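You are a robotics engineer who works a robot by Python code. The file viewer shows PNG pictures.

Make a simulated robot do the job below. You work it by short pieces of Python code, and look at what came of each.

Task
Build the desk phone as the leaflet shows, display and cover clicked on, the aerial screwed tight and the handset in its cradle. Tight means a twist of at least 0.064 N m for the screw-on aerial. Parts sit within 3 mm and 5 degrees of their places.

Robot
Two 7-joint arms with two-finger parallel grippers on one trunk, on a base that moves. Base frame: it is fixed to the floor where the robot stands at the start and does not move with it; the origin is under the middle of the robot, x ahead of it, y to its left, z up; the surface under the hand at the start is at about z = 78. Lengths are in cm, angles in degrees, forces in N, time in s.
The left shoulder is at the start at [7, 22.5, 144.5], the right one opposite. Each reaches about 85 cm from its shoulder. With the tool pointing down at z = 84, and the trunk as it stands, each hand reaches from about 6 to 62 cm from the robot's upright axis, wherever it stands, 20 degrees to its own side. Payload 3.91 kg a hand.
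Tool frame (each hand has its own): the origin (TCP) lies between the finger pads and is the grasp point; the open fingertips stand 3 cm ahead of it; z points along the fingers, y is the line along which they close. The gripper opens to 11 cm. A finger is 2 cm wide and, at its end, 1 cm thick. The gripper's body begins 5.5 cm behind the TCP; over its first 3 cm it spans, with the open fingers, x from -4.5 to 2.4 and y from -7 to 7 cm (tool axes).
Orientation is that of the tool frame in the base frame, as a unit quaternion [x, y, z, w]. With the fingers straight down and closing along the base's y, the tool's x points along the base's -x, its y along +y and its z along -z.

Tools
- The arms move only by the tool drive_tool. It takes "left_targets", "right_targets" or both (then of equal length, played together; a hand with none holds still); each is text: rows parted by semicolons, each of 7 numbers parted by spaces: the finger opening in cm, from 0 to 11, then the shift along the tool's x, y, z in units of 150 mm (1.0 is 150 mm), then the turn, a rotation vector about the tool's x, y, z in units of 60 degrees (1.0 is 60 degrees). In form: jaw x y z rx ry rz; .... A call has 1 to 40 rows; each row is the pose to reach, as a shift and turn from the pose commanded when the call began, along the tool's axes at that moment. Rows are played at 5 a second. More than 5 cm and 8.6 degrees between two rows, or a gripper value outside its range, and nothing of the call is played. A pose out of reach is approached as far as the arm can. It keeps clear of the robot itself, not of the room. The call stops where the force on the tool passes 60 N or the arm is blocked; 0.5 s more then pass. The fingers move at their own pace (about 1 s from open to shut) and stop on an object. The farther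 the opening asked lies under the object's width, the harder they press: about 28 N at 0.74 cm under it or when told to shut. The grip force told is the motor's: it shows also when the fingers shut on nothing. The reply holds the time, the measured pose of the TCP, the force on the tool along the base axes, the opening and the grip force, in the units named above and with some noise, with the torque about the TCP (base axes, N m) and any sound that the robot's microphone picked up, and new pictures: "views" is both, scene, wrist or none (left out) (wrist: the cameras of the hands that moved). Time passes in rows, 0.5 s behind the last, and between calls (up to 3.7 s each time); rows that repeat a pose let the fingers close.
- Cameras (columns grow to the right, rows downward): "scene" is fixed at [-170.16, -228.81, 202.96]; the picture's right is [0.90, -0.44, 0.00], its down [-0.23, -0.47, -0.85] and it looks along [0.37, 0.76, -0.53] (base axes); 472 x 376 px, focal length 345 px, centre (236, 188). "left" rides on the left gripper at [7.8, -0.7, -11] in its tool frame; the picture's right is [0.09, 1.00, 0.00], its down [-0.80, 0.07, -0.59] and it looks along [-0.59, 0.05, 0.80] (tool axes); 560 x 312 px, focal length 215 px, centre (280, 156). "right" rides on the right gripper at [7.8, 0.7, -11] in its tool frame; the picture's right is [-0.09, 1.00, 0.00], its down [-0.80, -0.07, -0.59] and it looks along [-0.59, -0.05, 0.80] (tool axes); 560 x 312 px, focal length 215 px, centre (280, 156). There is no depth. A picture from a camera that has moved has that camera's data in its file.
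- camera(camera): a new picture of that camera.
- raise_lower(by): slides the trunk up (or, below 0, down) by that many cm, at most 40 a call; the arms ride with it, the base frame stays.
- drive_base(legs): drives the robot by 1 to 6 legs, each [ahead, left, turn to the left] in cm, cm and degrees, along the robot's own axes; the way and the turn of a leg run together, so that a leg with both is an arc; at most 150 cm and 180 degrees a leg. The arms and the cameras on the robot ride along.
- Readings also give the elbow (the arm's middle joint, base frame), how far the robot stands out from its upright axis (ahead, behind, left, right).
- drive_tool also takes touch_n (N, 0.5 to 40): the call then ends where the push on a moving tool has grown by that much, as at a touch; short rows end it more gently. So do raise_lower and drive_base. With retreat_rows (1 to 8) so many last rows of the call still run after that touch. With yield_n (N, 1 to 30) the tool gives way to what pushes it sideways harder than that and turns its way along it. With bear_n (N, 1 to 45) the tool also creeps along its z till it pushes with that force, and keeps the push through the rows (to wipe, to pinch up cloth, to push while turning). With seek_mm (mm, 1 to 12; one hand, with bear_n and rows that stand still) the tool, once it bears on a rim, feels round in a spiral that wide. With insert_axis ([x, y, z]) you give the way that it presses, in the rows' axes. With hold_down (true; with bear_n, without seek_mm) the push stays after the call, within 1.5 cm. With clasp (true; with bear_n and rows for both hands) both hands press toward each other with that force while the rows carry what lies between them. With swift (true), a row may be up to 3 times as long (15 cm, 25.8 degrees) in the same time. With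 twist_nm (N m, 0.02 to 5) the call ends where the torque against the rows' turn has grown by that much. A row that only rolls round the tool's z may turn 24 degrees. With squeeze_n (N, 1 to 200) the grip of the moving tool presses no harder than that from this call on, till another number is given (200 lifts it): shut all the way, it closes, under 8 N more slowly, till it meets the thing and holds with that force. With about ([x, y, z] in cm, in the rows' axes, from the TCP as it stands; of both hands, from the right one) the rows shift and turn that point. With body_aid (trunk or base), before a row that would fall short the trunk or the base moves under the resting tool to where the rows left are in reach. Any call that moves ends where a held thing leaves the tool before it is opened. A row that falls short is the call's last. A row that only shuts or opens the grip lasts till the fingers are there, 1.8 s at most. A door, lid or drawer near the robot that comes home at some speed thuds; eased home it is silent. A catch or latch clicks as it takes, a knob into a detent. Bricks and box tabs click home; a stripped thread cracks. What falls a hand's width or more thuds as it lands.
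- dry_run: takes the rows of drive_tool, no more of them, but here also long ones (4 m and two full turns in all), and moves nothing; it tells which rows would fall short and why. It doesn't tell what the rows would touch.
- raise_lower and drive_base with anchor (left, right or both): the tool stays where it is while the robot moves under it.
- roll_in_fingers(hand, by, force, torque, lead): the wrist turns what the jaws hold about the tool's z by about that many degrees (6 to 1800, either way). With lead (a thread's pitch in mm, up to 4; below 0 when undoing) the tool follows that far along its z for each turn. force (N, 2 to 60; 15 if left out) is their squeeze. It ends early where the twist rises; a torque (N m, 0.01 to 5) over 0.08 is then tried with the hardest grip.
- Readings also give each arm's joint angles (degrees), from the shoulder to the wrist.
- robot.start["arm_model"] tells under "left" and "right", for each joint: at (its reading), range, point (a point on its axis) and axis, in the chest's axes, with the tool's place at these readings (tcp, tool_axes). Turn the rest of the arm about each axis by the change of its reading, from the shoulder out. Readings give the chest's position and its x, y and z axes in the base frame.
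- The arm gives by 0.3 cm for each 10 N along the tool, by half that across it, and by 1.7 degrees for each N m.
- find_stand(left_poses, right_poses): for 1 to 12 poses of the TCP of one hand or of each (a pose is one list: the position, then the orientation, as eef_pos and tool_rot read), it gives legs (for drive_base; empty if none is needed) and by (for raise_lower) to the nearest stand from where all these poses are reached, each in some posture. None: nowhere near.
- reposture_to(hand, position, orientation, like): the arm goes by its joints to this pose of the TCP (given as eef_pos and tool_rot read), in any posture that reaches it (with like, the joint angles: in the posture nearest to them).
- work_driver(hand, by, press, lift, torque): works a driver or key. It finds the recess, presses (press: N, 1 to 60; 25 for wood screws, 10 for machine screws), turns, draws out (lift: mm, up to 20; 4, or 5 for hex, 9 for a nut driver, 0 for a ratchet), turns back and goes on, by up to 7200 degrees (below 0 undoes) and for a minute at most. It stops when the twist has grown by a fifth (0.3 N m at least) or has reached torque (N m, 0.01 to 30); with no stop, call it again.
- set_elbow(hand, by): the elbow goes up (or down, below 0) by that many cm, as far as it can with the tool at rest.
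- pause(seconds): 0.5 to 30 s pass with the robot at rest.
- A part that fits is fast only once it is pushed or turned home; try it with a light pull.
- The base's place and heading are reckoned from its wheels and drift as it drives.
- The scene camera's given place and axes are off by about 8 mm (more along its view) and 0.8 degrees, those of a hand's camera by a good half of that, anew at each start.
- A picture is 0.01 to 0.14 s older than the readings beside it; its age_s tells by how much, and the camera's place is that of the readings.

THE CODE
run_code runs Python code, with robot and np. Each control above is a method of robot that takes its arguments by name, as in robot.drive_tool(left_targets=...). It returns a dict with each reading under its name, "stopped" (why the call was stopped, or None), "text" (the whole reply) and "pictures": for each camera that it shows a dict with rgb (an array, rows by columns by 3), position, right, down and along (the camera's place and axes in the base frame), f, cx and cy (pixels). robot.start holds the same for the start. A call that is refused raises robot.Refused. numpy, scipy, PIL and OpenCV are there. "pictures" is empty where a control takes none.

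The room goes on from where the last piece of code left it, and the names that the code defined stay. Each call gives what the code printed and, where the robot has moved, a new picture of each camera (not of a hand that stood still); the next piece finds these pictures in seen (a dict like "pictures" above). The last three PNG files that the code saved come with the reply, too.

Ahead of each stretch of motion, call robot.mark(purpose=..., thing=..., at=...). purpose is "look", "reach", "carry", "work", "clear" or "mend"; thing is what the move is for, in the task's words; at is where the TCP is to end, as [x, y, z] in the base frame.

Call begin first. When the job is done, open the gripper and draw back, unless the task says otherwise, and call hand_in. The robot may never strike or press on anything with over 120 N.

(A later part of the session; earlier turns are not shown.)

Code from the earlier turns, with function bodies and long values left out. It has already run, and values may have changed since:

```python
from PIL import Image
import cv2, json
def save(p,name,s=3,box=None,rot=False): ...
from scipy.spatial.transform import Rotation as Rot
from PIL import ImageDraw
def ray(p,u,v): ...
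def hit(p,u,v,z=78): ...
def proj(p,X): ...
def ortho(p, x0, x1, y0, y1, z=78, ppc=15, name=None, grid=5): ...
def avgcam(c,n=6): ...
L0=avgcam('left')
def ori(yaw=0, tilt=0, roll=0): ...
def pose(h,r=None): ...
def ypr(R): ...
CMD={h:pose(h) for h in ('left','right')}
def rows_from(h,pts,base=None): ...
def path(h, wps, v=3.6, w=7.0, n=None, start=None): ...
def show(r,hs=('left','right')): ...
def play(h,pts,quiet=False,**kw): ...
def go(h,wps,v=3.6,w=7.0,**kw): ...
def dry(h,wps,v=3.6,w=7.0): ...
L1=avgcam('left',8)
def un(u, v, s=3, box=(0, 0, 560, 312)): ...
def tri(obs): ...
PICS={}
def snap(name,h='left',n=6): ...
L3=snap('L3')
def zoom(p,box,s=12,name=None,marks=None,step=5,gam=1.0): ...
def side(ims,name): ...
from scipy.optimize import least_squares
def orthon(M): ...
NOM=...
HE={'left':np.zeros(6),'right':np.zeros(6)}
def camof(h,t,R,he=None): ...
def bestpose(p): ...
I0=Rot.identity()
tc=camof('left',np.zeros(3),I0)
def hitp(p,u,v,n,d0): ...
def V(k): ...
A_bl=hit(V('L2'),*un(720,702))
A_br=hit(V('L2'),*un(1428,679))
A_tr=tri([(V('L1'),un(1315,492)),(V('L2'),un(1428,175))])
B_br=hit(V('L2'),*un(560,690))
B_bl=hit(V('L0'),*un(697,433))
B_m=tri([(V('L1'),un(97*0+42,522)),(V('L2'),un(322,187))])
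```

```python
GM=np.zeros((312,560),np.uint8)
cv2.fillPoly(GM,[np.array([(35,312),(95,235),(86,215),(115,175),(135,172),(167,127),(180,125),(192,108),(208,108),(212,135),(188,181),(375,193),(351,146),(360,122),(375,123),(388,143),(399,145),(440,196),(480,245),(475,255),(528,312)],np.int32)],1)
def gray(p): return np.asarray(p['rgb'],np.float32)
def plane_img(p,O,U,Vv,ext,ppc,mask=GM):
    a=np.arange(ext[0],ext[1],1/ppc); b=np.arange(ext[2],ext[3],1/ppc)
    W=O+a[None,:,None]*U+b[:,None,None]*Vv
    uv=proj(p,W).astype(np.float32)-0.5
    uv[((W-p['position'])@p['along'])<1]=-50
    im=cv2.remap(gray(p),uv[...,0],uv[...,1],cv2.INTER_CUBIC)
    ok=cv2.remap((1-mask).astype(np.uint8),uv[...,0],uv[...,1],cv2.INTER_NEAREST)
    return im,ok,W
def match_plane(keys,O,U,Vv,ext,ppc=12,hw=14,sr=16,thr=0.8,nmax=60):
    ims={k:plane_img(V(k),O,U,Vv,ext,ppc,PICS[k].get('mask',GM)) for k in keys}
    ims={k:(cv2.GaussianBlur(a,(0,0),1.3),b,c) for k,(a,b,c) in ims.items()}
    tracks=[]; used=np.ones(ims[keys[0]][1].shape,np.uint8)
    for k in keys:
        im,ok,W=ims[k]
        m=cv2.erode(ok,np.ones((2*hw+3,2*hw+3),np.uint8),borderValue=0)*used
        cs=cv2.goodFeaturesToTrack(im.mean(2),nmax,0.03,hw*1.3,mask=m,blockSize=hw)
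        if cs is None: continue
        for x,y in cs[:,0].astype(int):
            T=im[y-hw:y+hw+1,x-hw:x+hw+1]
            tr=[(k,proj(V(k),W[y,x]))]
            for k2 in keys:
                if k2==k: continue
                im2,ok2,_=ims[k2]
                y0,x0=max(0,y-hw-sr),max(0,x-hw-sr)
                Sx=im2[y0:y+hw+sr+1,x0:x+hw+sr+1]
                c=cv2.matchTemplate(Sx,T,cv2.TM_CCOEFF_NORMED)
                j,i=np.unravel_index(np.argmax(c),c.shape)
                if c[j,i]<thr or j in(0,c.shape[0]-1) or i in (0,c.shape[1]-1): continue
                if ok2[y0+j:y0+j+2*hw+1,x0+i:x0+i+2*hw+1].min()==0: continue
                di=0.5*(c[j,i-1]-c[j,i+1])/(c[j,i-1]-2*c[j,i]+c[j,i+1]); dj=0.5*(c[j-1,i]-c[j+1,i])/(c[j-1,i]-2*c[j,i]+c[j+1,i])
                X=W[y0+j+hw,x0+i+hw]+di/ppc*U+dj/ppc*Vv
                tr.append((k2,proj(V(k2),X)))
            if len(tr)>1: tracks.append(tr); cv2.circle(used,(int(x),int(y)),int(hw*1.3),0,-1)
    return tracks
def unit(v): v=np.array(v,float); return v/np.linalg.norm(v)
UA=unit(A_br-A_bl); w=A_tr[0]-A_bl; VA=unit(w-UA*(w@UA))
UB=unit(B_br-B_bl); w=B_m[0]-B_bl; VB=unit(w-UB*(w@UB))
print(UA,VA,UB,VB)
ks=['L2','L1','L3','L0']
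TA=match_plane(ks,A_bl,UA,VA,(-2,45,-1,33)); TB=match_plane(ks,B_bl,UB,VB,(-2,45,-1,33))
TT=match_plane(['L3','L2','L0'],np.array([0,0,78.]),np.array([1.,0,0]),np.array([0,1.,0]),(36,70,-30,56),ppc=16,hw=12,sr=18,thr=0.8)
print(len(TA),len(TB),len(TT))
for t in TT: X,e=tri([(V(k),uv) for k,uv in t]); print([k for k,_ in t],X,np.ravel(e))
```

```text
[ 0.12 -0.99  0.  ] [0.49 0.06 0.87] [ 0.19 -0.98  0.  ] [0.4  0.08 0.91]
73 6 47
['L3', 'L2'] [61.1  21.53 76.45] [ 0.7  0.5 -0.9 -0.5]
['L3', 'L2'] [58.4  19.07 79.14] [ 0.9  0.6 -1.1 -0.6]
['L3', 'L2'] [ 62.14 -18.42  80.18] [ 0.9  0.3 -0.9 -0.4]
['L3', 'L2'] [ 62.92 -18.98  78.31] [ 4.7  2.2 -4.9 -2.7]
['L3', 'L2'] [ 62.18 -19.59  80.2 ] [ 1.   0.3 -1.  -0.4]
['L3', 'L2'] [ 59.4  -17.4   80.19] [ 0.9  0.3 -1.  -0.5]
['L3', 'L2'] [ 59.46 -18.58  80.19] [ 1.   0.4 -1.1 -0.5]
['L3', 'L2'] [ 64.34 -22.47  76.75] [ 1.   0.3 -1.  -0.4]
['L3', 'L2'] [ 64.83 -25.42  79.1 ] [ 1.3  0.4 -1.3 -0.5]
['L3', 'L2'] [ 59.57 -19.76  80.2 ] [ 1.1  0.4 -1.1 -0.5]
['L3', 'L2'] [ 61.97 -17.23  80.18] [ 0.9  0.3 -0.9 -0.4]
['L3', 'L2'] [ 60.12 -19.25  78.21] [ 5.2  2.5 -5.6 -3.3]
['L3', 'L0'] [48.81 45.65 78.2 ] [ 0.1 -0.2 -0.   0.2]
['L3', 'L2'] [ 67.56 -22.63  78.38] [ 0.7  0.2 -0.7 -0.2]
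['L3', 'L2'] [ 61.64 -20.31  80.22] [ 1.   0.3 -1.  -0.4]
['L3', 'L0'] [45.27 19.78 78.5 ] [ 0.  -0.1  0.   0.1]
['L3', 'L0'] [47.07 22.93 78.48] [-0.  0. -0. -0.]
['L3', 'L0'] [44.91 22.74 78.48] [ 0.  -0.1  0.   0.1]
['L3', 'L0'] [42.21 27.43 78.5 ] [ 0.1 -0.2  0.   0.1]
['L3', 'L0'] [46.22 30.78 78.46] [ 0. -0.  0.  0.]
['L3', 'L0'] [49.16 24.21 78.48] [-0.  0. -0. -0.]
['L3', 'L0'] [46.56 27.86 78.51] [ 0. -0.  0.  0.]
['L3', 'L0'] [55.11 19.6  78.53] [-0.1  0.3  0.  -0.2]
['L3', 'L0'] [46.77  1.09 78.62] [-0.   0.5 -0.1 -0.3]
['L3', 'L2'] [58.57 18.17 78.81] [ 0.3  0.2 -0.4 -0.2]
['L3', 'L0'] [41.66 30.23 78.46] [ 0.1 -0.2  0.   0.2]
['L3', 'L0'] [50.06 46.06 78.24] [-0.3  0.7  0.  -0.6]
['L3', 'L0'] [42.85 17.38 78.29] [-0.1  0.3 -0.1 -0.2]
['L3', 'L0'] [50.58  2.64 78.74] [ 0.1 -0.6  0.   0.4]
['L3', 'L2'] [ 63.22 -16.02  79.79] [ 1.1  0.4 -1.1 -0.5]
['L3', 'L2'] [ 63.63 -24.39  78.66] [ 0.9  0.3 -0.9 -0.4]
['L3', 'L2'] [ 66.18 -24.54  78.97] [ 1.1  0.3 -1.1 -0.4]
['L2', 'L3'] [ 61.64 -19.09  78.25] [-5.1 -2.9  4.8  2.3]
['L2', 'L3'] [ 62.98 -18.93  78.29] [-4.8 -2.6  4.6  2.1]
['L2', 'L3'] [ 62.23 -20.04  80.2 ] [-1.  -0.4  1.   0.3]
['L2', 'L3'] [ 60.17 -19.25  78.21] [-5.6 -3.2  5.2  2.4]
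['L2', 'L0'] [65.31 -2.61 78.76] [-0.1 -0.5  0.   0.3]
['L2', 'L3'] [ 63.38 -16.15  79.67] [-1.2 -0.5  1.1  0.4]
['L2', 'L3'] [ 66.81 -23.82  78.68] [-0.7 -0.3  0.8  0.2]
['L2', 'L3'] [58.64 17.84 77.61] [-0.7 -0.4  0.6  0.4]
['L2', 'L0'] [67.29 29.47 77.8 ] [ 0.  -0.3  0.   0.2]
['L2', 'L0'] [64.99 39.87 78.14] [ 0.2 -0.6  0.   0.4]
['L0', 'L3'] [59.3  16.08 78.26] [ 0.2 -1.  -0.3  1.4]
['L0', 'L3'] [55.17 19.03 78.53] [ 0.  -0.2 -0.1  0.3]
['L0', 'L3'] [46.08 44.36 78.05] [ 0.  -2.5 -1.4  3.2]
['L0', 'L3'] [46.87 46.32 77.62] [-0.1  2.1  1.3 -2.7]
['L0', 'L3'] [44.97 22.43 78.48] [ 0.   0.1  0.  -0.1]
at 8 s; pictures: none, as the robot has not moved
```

```python
FING={'left':dict(near=[(206.7,110.8),(361.3,124.2)],far=[(209.4,134.8),(353.8,145.8)],edge=[(184.8,182.8),(378.8,195.5)],s1=[(153.0,198.9),(431.4,215.9)],s2=[(219.6,202.9),(372.4,212.2)])}
def tri_fast(cams,uvs):
    A=np.zeros((3,3));b=np.zeros(3)
    for p,uv in zip(cams,uvs):
        o,d=ray(p,*uv); M=np.eye(3)-np.outer(d,d); A+=M;b+=M@o
    return np.linalg.solve(A+1e-9*np.eye(3),b)
def ba(h,tracks,ztip=0.05,sp=0.07,sa=0.1,spx=0.35,apply=True,xs=0.02):
    keys=sorted({k for t in tracks for k,_ in t}); bp={k:bestpose(PICS[k]) for k in keys}
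    F=FING[h]
    ki=np.array([keys.index(k) for t in tracks for k,_ in t]); ti=np.array([i for i,t in enumerate(tracks) for _ in t]); UV=np.array([uv for t in tracks for _,uv in t])
    def poses(x): return {k:(bp[k][0]+x[16+6*i:19+6*i],Rot.from_rotvec(x[19+6*i:22+6*i],degrees=True)*bp[k][1]) for i,k in enumerate(keys)}
    def res(x,full=False):
        he=x[:6]; w,zt,ze,x1,y1,y2,zs,xc,we,_=x[6:16]
        r=list(he[:3]/0.35)+list(he[3:]/0.45)
        tc=camof(h,np.zeros(3),I0,he)
        for nm,(a,b,c) in dict(near=(xc+w,5.5,zt),far=(xc-w,5.5,zt),edge=(xc-we,5.5,ze),s1=(x1,y1,zs),s2=(x1,y2,zs)).items():
            for s,uv in zip((-1,1),F[nm]): r+=list((proj(tc,(a,s*b,c))-uv)/0.3)
        r+=[(zt-3)/ztip,xc/xs,(we-w)/0.05,(x1-2.4)/1,x[15]]
        r+=list((x[16:].reshape(-1,6)/np.array([sp]*3+[sa]*3)).ravel())
        ps=poses(x); cs=[camof(h,*ps[k],he) for k in keys]
        O=np.array([c['position'] for c in cs])[ki]; Ax=np.array([[c['right'],c['down'],c['along']] for c in cs])[ki]
        d=np.einsum('ni,nij->nj',np.c_[(UV[:,0]-280)/214.8,(UV[:,1]-156)/214.8,np.ones(len(UV))],Ax); d/=np.linalg.norm(d,axis=1)[:,None]
        M0=np.eye(3)-d[:,:,None]*d[:,None,:]; wt=np.ones(len(UV))
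        for it in range(2):
            M=M0*wt[:,None,None]
            A=np.zeros((len(tracks),3,3)); b=np.zeros((len(tracks),3)); np.add.at(A,ti,M); np.add.at(b,ti,np.einsum('nij,nj->ni',M,O))
            X=np.linalg.solve(A,b[...,None])[...,0]; wt=900/np.sum((X[ti]-O)**2,1)
        c=np.einsum('nij,nj->ni',Ax,X[ti]-O); e=(c[:,:2]/c[:,2:]*214.8+[280,156]-UV)
        n=np.linalg.norm(e,axis=1,keepdims=True)/spx+1e-9; er=e/spx*np.sqrt(np.log1p(n**2))/n
        if full: return np.array(r),e,X,ps
        return np.r_[r,er.ravel()]
    x0=np.r_[HE[h],[0.95,3,-2.3,2.4,4.5,2.5,-7,0,0.95,0],np.zeros(6*len(keys))]
    s=least_squares(res,x0); r,e,X,ps=res(s.x,True)
    sd=np.sqrt(np.diag(np.linalg.inv(s.jac.T@s.jac)))
    print('he',s.x[:6],'sd',sd[:6]); print('finger',s.x[6:15]); print('finger res px',r[6:26]*0.3); print('median px',np.median(np.linalg.norm(e,axis=1)))
    for i,k in enumerate(keys): print(k,s.x[16+6*i:22+6*i], 'fit-tcp',ps[k][0]-PICS[k]['tcp'][0],'fit-cmd',ps[k][0]-PICS[k]['cmd'][0],ypr(ps[k][1]))
    if apply:
        HE[h]=s.x[:6]
        for k in keys: PICS[k]['fit']=ps[k]
    return X
TR=TA+TB+TT
X=ba('left',TR,ztip=1,xs=1,apply=False)
X=ba('left',TR)
for t in TT: X,e=tri([(V(k),uv) for k,uv in t]); print([k for k,_ in t],X,np.ravel(e))
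```

```text
he [ 0.01 -0.4  -0.01 -0.19  0.2  -0.34] sd [0.16 0.03 0.15 0.09 0.26 0.09]
finger [ 0.95  2.81 -2.37  2.46  4.54  2.49 -6.41  0.14  0.94]
finger res px [ 0.    0.13  0.19 -0.07  0.03 -0.23 -0.14  0.15 -0.02  0.01 -0.05  0.
  0.01  0.03  0.03 -0.11 -0.02  0.06 -0.02  0.01]
median px 0.04421080128306723
L0 [-0.01  0.   -0.02  0.03  0.03 -0.02] fit-tcp [-0.08  0.01  0.05] fit-cmd [-0.08  0.01  0.05] [ 0.   -0.13  0.02]
L1 [ 0.01 -0.01 -0.    0.   -0.01  0.01] fit-tcp [-0.17 -0.03  0.06] fit-cmd [-0.25 -0.04  0.13] [-6.05 43.97 -0.03]
L2 [-0.02 -0.02 -0.01 -0.04  0.02  0.01] fit-tcp [-0.08 -0.11 -0.02] fit-cmd [-0.25  0.05  0.08] [-2.15 23.92 -0.27]
L3 [ 0.02  0.03  0.03  0.02 -0.04 -0.  ] fit-tcp [-0.05  0.02  0.06] fit-cmd [-0.18  0.02  0.05] [ 5.86 -0.02  0.28]
he [-0.09 -0.4   0.16 -0.17  0.09 -0.33] sd [0.05 0.03 0.06 0.08 0.18 0.08]
finger [ 0.95  2.98 -2.21  2.35  4.53  2.49 -6.26  0.    0.93]
finger res px [ 0.04  0.13  0.17 -0.07  0.08 -0.25 -0.17  0.14 -0.02  0.01 -0.09  0.02
  0.03  0.01  0.04 -0.09 -0.03  0.05 -0.03  0.03]
median px 0.046033777915944485
L0 [-0.01  0.02 -0.01  0.03  0.01  0.01] fit-tcp [-0.08  0.02  0.06] fit-cmd [-0.08  0.02  0.06] [ 0.03 -0.11  0.02]
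L1 [-0.02 -0.01 -0.04  0.    0.02  0.02] fit-tcp [-0.19 -0.02  0.03] fit-cmd [-0.27 -0.03  0.1 ] [-6.04 43.94 -0.04]
L2 [-0.03 -0.03 -0.01 -0.05  0.02  0.01] fit-tcp [-0.08 -0.11 -0.02] fit-cmd [-0.25  0.05  0.08] [-2.15 23.92 -0.28]
L3 [ 0.05  0.02  0.05  0.01 -0.06 -0.02] fit-tcp [-0.01  0.01  0.08] fit-cmd [-0.14  0.01  0.07] [ 5.85 -0.    0.27]
['L3', 'L2'] [60.93 21.14 76.56] [ 0.2  0.1 -0.2 -0.1]
['L3', 'L2'] [58.29 18.7  79.2 ] [ 0.3  0.2 -0.4 -0.2]
['L3', 'L2'] [ 62.48 -18.77  79.89] [-0. -0.  0.  0.]
['L3', 'L2'] [ 63.34 -19.4   77.92] [ 3.8  1.7 -4.  -2.2]
['L3', 'L2'] [ 62.54 -19.96  79.9 ] [-0. -0.  0.  0.]
['L3', 'L2'] [ 59.73 -17.75  79.91] [-0.1 -0.   0.1  0.1]
['L3', 'L2'] [ 59.8  -18.95  79.9 ] [-0. -0.  0.  0.]
['L3', 'L2'] [ 64.75 -22.86  76.4 ] [ 0.1  0.  -0.1 -0. ]
['L3', 'L2'] [ 65.27 -25.84  78.74] [ 0.3  0.1 -0.3 -0.1]
['L3', 'L2'] [ 59.92 -20.14  79.9 ] [-0. -0.  0.  0.]
['L3', 'L2'] [ 62.3  -17.58  79.9 ] [-0.1 -0.   0.1  0. ]
['L3', 'L2'] [ 60.52 -19.7   77.82] [ 4.3  2.  -4.6 -2.6]
['L3', 'L0'] [48.77 45.5  78.14] [ 0.1 -0.3 -0.   0.2]
['L3', 'L2'] [ 67.98 -22.99  78.04] [-0.1 -0.   0.1  0.1]
['L3', 'L2'] [ 62.01 -20.68  79.92] [-0.1 -0.   0.1  0. ]
['L3', 'L0'] [45.42 19.63 78.25] [-0.  0. -0. -0.]
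['L3', 'L0'] [47.2  22.79 78.25] [-0.  0. -0. -0.]
['L3', 'L0'] [45.04 22.59 78.25] [ 0. -0.  0.  0.]
['L3', 'L0'] [42.29 27.27 78.32] [-0.  0. -0. -0.]
['L3', 'L0'] [46.28 30.65 78.3 ] [-0.  0. -0. -0.]
['L3', 'L0'] [49.28 24.09 78.26] [-0.  0. -0. -0.]
['L3', 'L0'] [46.65 27.72 78.32] [ 0. -0.  0.  0.]
['L3', 'L0'] [55.29 19.49 78.26] [-0.   0.1  0.  -0.1]
['L3', 'L0'] [47.09  0.76 78.13] [-0.   0.6 -0.1 -0.4]
['L3', 'L2'] [58.47 17.81 78.88] [-0.2 -0.1  0.3  0.2]
['L3', 'L0'] [41.72 30.06 78.3 ] [ 0. -0.  0.  0.]
['L3', 'L0'] [50.02 45.91 78.17] [-0.2  0.6  0.  -0.5]
['L3', 'L0'] [43.01 17.2  78.02] [-0.1  0.5 -0.1 -0.3]
['L3', 'L0'] [50.92  2.37 78.28] [ 0.1 -0.7  0.   0.5]
['L3', 'L2'] [ 63.55 -16.35  79.51] [ 0.2  0.1 -0.2 -0.1]
['L3', 'L2'] [ 64.05 -24.8   78.31] [-0.1 -0.   0.1  0. ]
['L3', 'L2'] [ 66.62 -24.94  78.62] [ 0.2  0.1 -0.2 -0.1]
['L2', 'L3'] [ 62.05 -19.52  77.87] [-4.2 -2.3  4.   1.8]
['L2', 'L3'] [ 63.4  -19.35  77.91] [-3.9 -2.1  3.8  1.7]
['L2', 'L3'] [ 62.6  -20.41  79.89] [-0. -0.  0.  0.]
['L2', 'L3'] [ 60.57 -19.7   77.82] [-4.5 -2.6  4.2  2. ]
['L2', 'L0'] [65.82 -3.01 78.09] [-0.  -0.2  0.   0.1]
['L2', 'L3'] [ 63.71 -16.48  79.38] [-0.3 -0.1  0.3  0.1]
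['L2', 'L3'] [ 67.24 -24.2   78.34] [ 0.1  0.  -0.1 -0. ]
['L2', 'L3'] [58.54 17.48 77.68] [-0. -0.  0.  0.]
['L2', 'L0'] [67.4  29.4  77.43] [-0.   0.2 -0.  -0.1]
['L2', 'L0'] [64.99 39.8  77.83] [ 0.  -0.1  0.   0. ]
['L0', 'L3'] [59.52 15.98 77.95] [ 0.2 -0.8 -0.2  1.1]
['L0', 'L3'] [55.36 18.92 78.26] [ 0.  -0.1 -0.   0.1]
['L0', 'L3'] [46.05 44.19 77.98] [ 0.  -2.5 -1.4  3.2]
['L0', 'L3'] [46.83 46.15 77.57] [-0.1  2.1  1.3 -2.7]
['L0', 'L3'] [45.09 22.27 78.25] [ 0.  0.  0. -0.]
at 8 s; pictures: none, as the robot has not moved
```

```python
CMD['left']=(CMD['left'][0]+np.array([-0.18,0,0.07]),CMD['left'][1])
def zoomat(k,X,r=22,s=16,marks=None,gam=0.8,step=5):
    p=V(k); u,v=np.round(proj(p,X)).astype(int)
    rx,ry=(r,r) if np.isscalar(r) else r
    return zoom(p,(u-rx,v-ry,u+rx,v+ry),s,marks=[proj(p,m) for m in (marks or [])],gam=gam,step=step)
def circ(c,r,n=40):
    a=np.linspace(0,2*np.pi,n+1); return np.array(c)+r*np.c_[np.cos(a),np.sin(a),0*a]
def rect(c,lx,ly,yaw):
    R=Rot.from_euler('z',yaw,degrees=True)
    return np.array(c)+R.apply([[lx/2,ly/2,0],[-lx/2,ly/2,0],[-lx/2,-ly/2,0],[lx/2,-ly/2,0],[lx/2,ly/2,0]])
side([zoomat('L3',(47.3,8.3,78.5)),zoomat('L0',(47.3,8.3,78.5))],'a.png')
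side([zoomat('L3',(49.3,0,78.3),26,14),zoomat('L0',(49.3,0,78.3),26,14)],'b.png')
side([ortho(V('L3'),37,61,13,36,z=78.2,ppc=35,grid=2),ortho(V('L0'),37,61,13,36,z=78.2,ppc=35,grid=2)],'c.png')
```

```text
at 8 s; pictures: a.png, b.png, c.png
```

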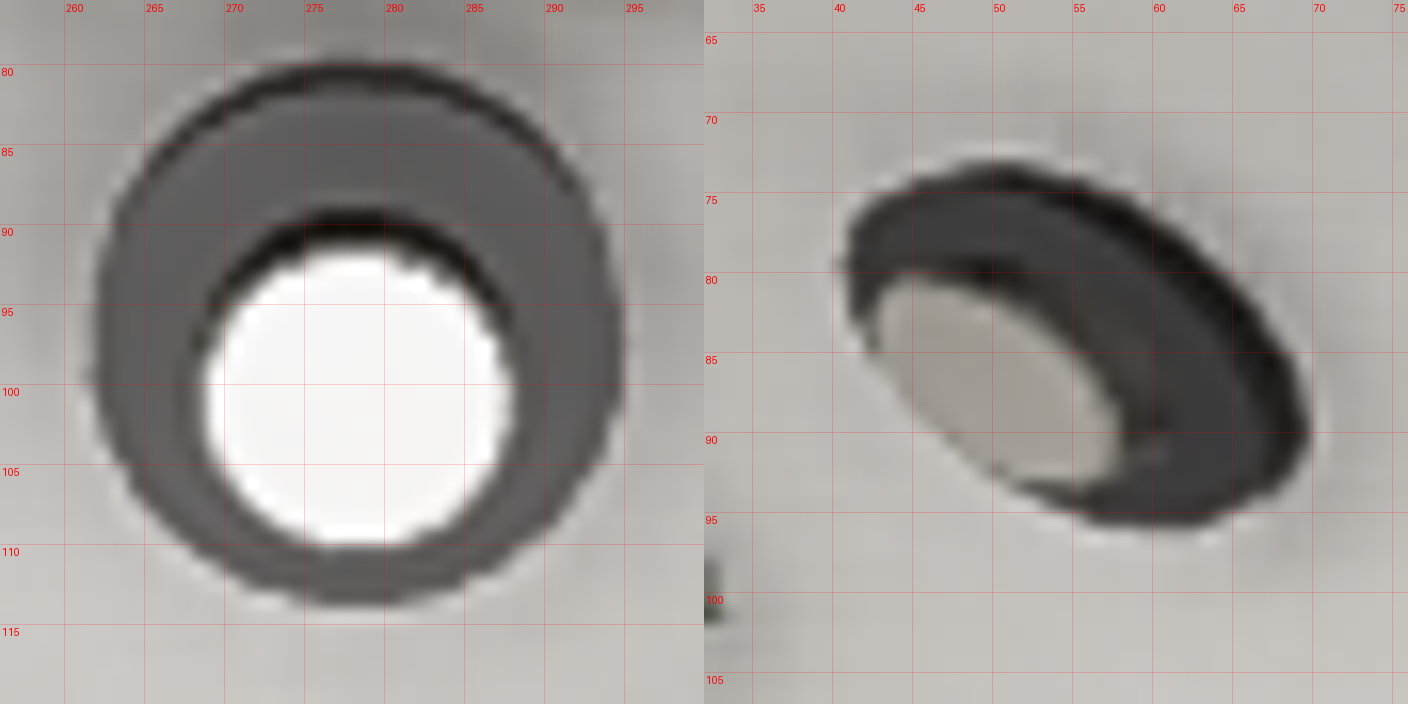

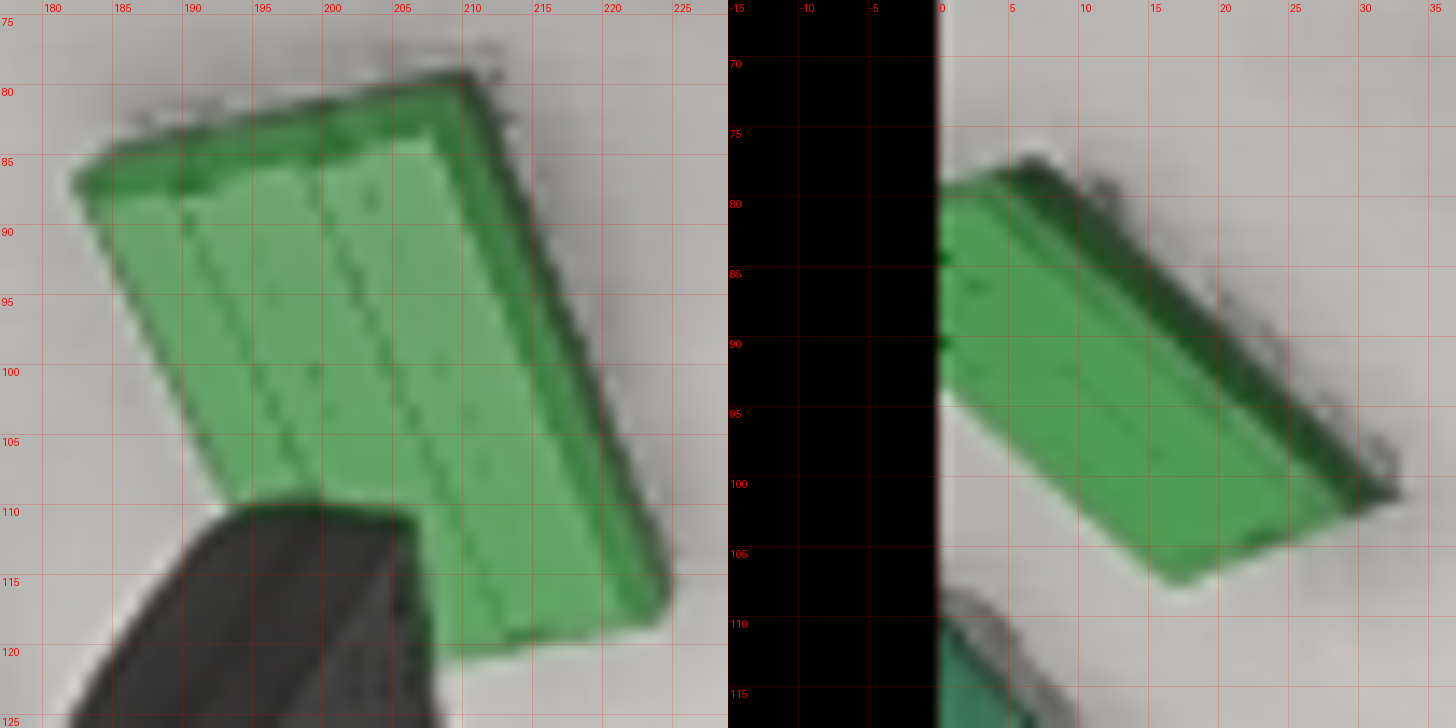

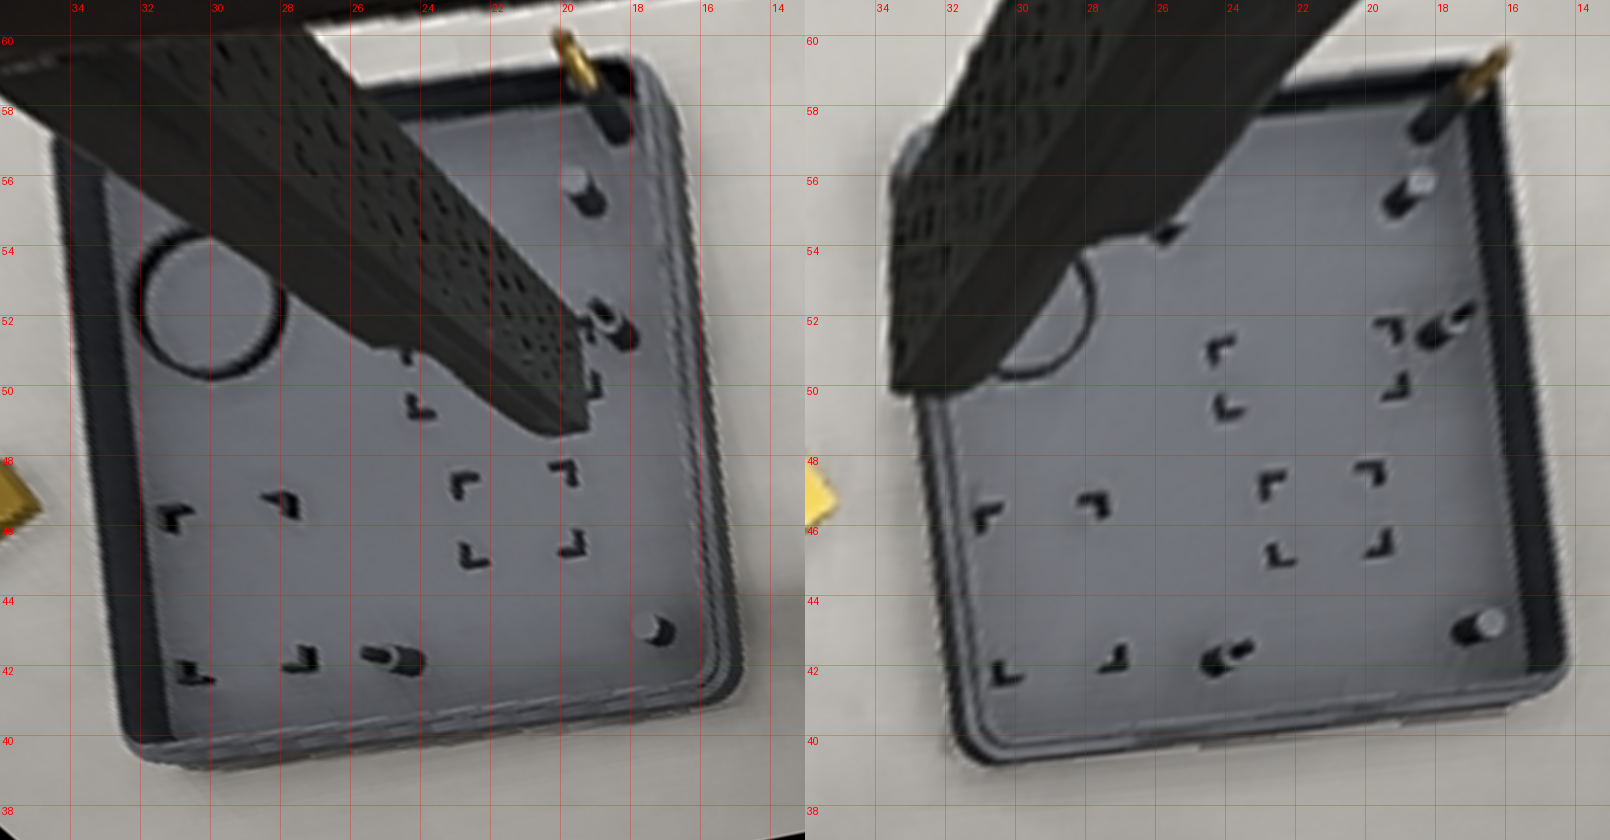

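```python
mag,e=tri([(V('L3'),(278.4,101.0)),(V('L0'),(50.3,86.8))]); print('magnet top',mag,e)
print('mag dia',np.linalg.norm(hit(V('L3'),268.7,101,mag[2])-hit(V('L3'),288.1,101,mag[2])))
c,e=tri([(V('L3'),(278.3,96.8)),(V('L0'),(55.3,84.5))]); print('frame mid',c,e)
print('dia',np.linalg.norm(hit(V('L3'),261.8,97,c[2])-hit(V('L3'),294.9,97,c[2])))
print('batt corner bottom',tri([(V('L3'),(210.8,78.9)),(V('L0'),(7.3,77.2))]), tri([(V('L3'),(225.2,114.5)),(V('L0'),(33,101.3))]))
# posts from ortho picture
def o2(k,u,v,u0=0): return (V(k),proj(V(k),(61-v/35,36-(u-u0)/35,78.2)))
for nm,a,b in [('post_br',(575,180),(1422,182)),('post_fr',(648,625),(1491,622)),('pin_r',(596,306),(1469,308)),('pin_fl',(367,653),(1247,649)),('stud',(561,36),(1502,52))]:
    print(nm,tri([o2('L3',*a),o2('L0',*b,805)]))
print(tri([(V('L2'),un(720,702)),(V('L0'),un(135,1065,8,(0,165,125,312)))]))
ms=[circ(mag,1.08),circ([mag[0],mag[1],78.35],1.08),circ([mag[0],mag[1],78.35],1.9),circ([mag[0],mag[1],77.8],1.9)]
side([zoomat('L3',(47.3,8.3,78.5),marks=ms),zoomat('L0',(47.3,8.3,78.5),marks=ms)],'a.png')
ms=[circ([52.25,29.9,78.35],1.97),circ([52.25,29.9,78.35],2.12)]
side([zoomat('L3',(52.25,29.9,78.2),marks=ms),zoomat('L0',(52.25,29.9,78.2),marks=ms)],'b.png')
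```

```text
magnet top [47.27  8.38 79.36] [array([ 0. , -0.2]), array([0. , 0.1])]
mag dia 2.129816902236707
frame mid [47.22  8.36 78.3 ] [array([ 0., -0.]), array([0., 0.])]
dia 3.760429204658254
batt corner bottom (array([46.75,  0.79, 78.12]), [array([-0. ,  0.1]), array([-0. , -0.1])]) (array([50.84,  2.49, 77.98]), [array([-0.1,  0.6]), array([-0. , -0.4])])
post_br (array([55.18, 19.06, 79.14]), [array([-0. ,  0.1]), array([ 0. , -0.1])])
post_fr (array([42.96, 17.08, 79.07]), [array([ 0., -0.]), array([0., 0.])])
pin_r (array([51.37, 18.18, 79.71]), [array([ 0., -0.]), array([-0.,  0.])])
pin_fl (array([42.05, 24.28, 79.73]), [array([ 0.1, -0.3]), array([0.1, 0.2])])
stud (array([57.35, 18.35, 81.07]), [array([-0.,  0.]), array([ 0., -0.])])
(array([69.17,  9.  , 78.15]), [array([-0. ,  0.1]), array([ 0. , -0.1])])
at 8 s; pictures: a.png, b.png
```

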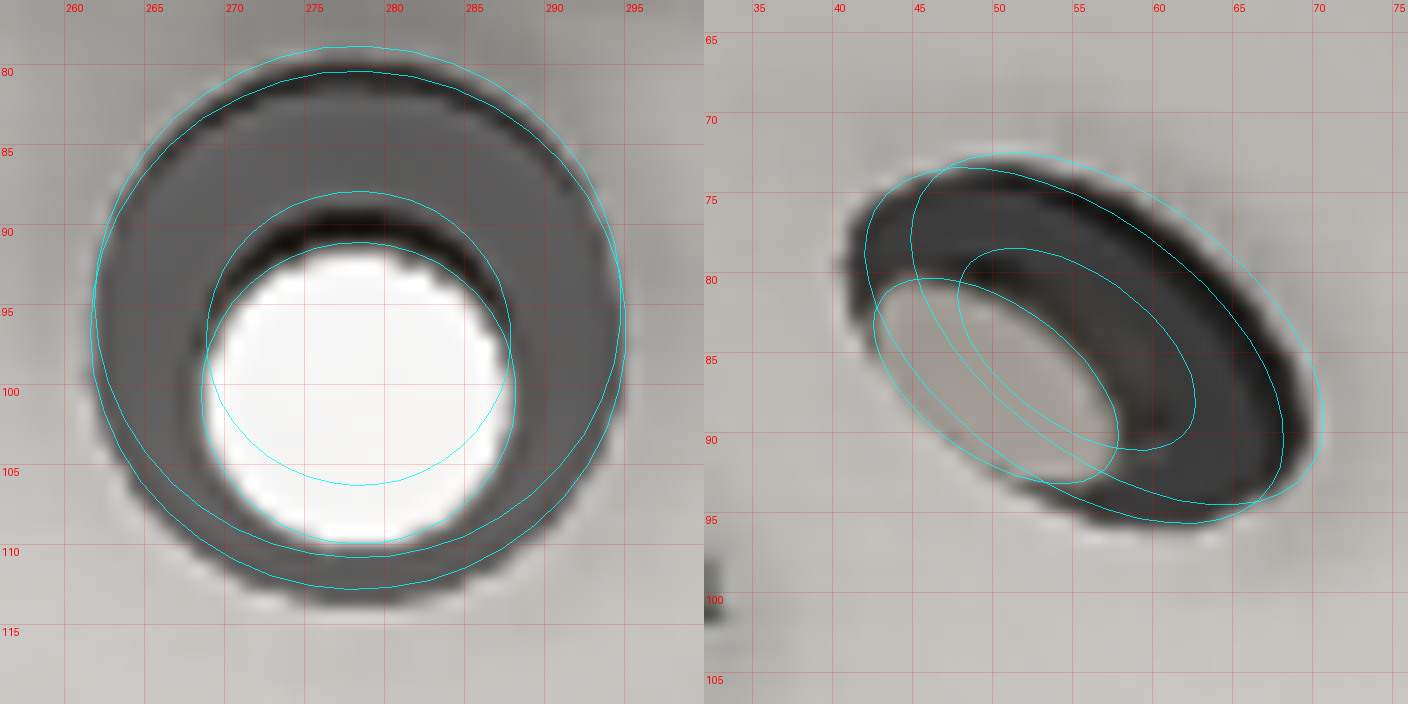

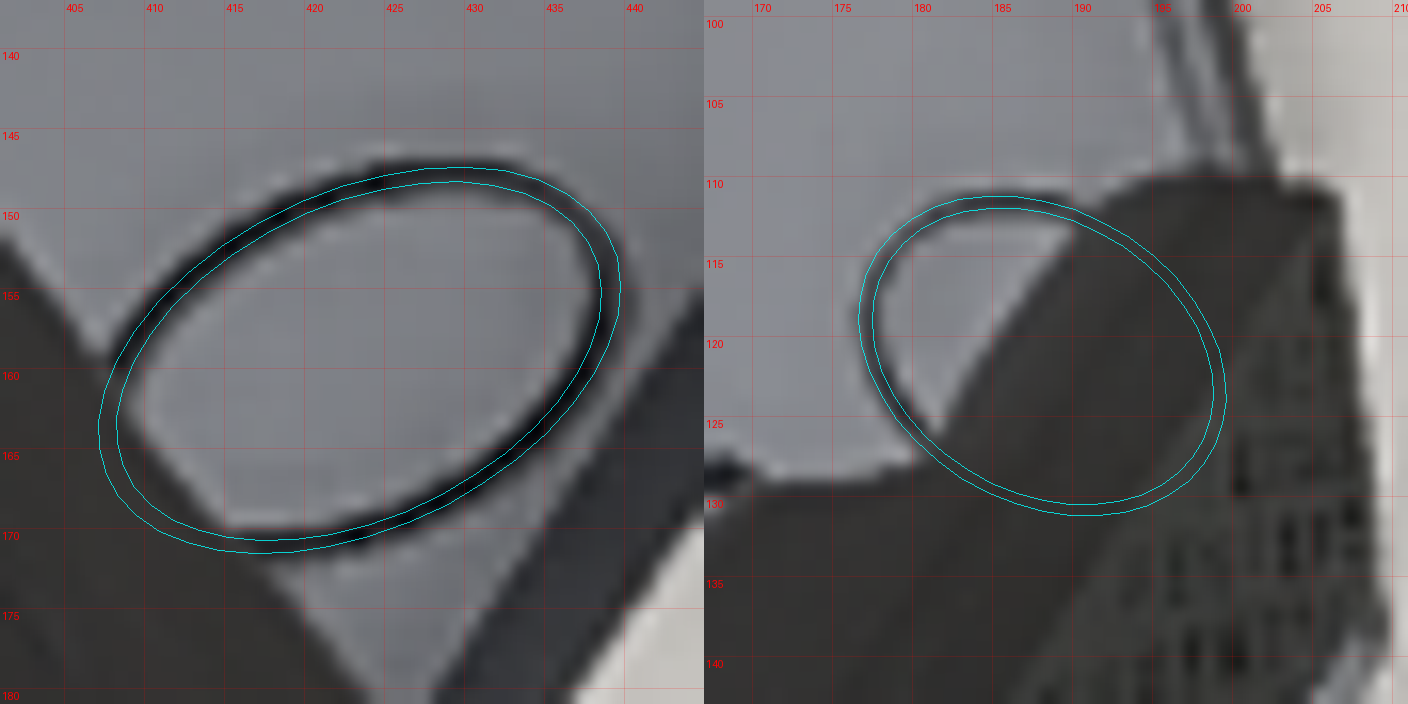

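```python
def hold(h,j,n=1,**kw):
    return play(h,[(CMD[h][0],CMD[h][1],j)]*n,**kw)
robot.mark(purpose='reach',thing='speaker',at=[47.26,8.37,81.82])
r=go('left',[((47.26,8.37,85),ori(6,0),4.5),((47.26,8.37,81.82),ori(6,0),3.4)],v=2.0)
L4=snap('L4'); print(bestpose(L4)[0])
ms=[circ(mag,1.07),circ([mag[0],mag[1],78.65],1.88),circ([mag[0],mag[1],78.0],1.88)]
zoomat('L4',mag,(60,45),12,marks=ms).save('a.png')
```

```text
t 10.2 stopped: None
  left [47.37  8.26 81.78] ypr [5.96 0.12 0.11] F [0.7, 0.2, 2.0] T [-0.02, 0.01, 0.0] open 3.28 grip 0.0 q [13.4, -8.3, -15.6, 53.1, 11.4, -67.6, 12.4] elb [15.72, 17.7, 116.1]
   left joints allow a turn about the tool's z of : [330.0, 0.0]
  cmd [47.26  8.37 81.82] [ 6. -0.  0.] rows 7
[47.24  8.25 81.83]
at 10 s; pictures: scene, left, a.png
```

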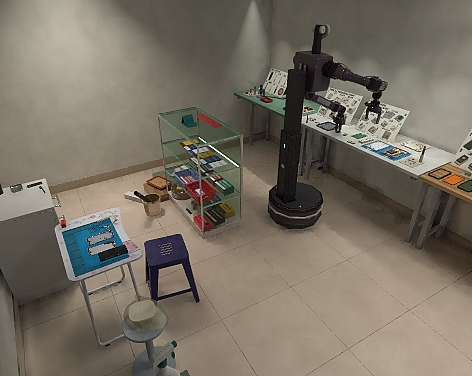

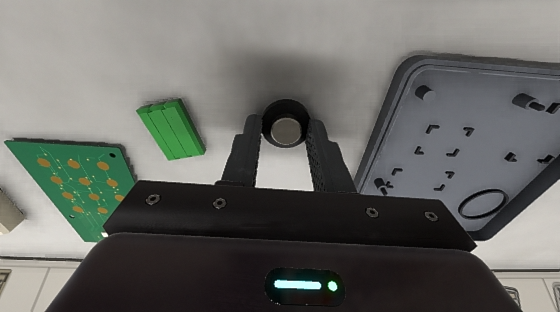

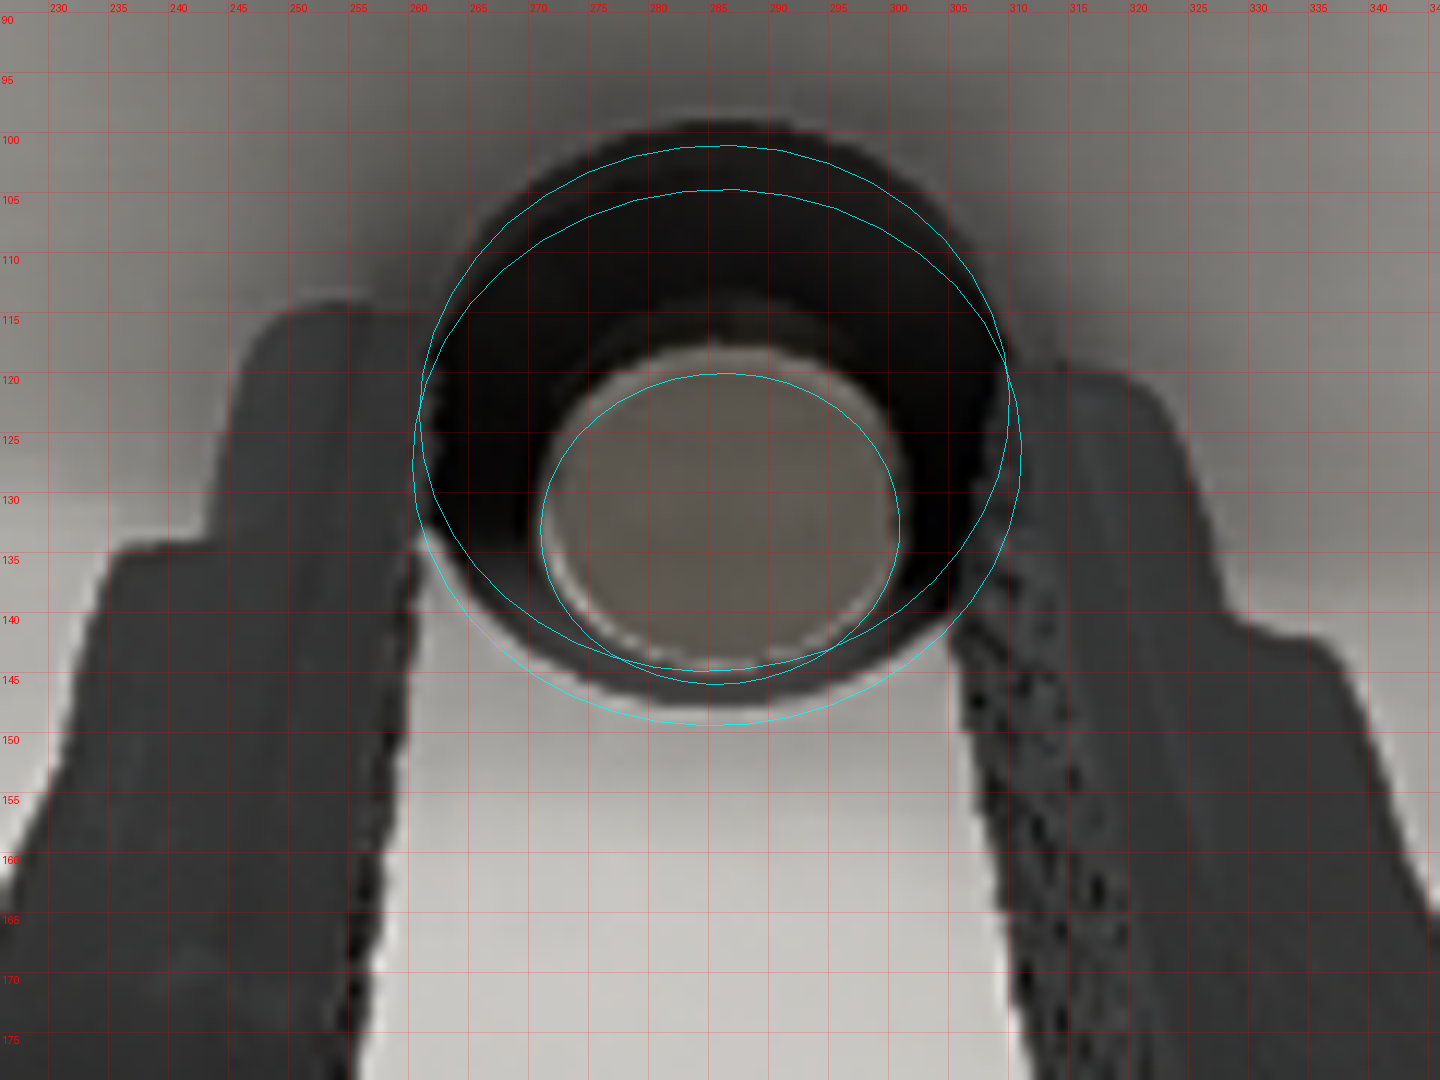

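```python
t,R=L4['tcp']; print(R.inv().apply(L4['position']-t))
p=CMD['left'][0]+np.array([-0.1,0.08,0.08])
r=play('left',[(p,ori(6,0),2.8),(p,ori(6,0),0)],squeeze_n=14)
L5=snap('L5'); print(bestpose(L5)[0]); t,R=L5['tcp']; print(R.inv().apply(L5['position']-t))
if 1.7<r['left_opening']<2.3:
    robot.mark(purpose='carry',thing='speaker',at=[52.25,29.9,82.1])
    r=go('left',[((47.4,9.5,86),ori(6,0),0),((51.5,26,86.5),ori(6,0),0),((52.2,29.9,84.2),ori(6,0),0)],v=3.0)
    L6=snap('L6'); print(bestpose(L6)[0]); t,R=L6['tcp']; print(R.inv().apply(L6['position']-t))
    ms=[circ([52.25,29.9,78.35],1.97),circ([52.25,29.9,78.35],2.12)]
    zoomat('L6',(52.25,29.9,80),(60,45),12,marks=ms,gam=0.6).save('a.png')
    save(L6,'b.png',3,rot=True)
```

```text
[  8.07  -0.69 -11.11]
t 11.4 stopped: None
  left [47.27  8.5  81.78] ypr [5.96 0.12 0.11] F [-0.6, -0.1, -0.4] T [0.0, -0.01, -0.01] open 2.08 grip 13.9 q [13.0, -8.1, -15.6, 53.8, 11.5, -67.8, 12.3] elb [15.9, 17.87, 116.31]
   left joints allow a turn about the tool's z of : [330.0, 0.0]
  cmd [47.16  8.45 81.9 ] [ 6. -0.  0.] rows 2
[47.22  8.44 81.89]
[  7.93  -0.81 -11.22]
t 14.6 stopped: None
  left [52.27 30.09 84.05] ypr [5.96 0.12 0.11] F [0.3, 0.1, -0.3] T [0.0, 0.0, 0.02] open 2.08 grip 13.9 q [19.7, 3.7, 8.6, 50.9, -1.4, -70.6, -2.0] elb [18.91, 24.76, 116.71]
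   left joints allow a turn about the tool's z of : [310.0, -320.0]
  cmd [52.2 29.9 84.2] [ 6. -0.  0.] rows 11
[52.24 30.07 84.13]
[  7.89  -0.72 -11.16]
at 15 s; pictures: scene, left, a.png, b.png
```

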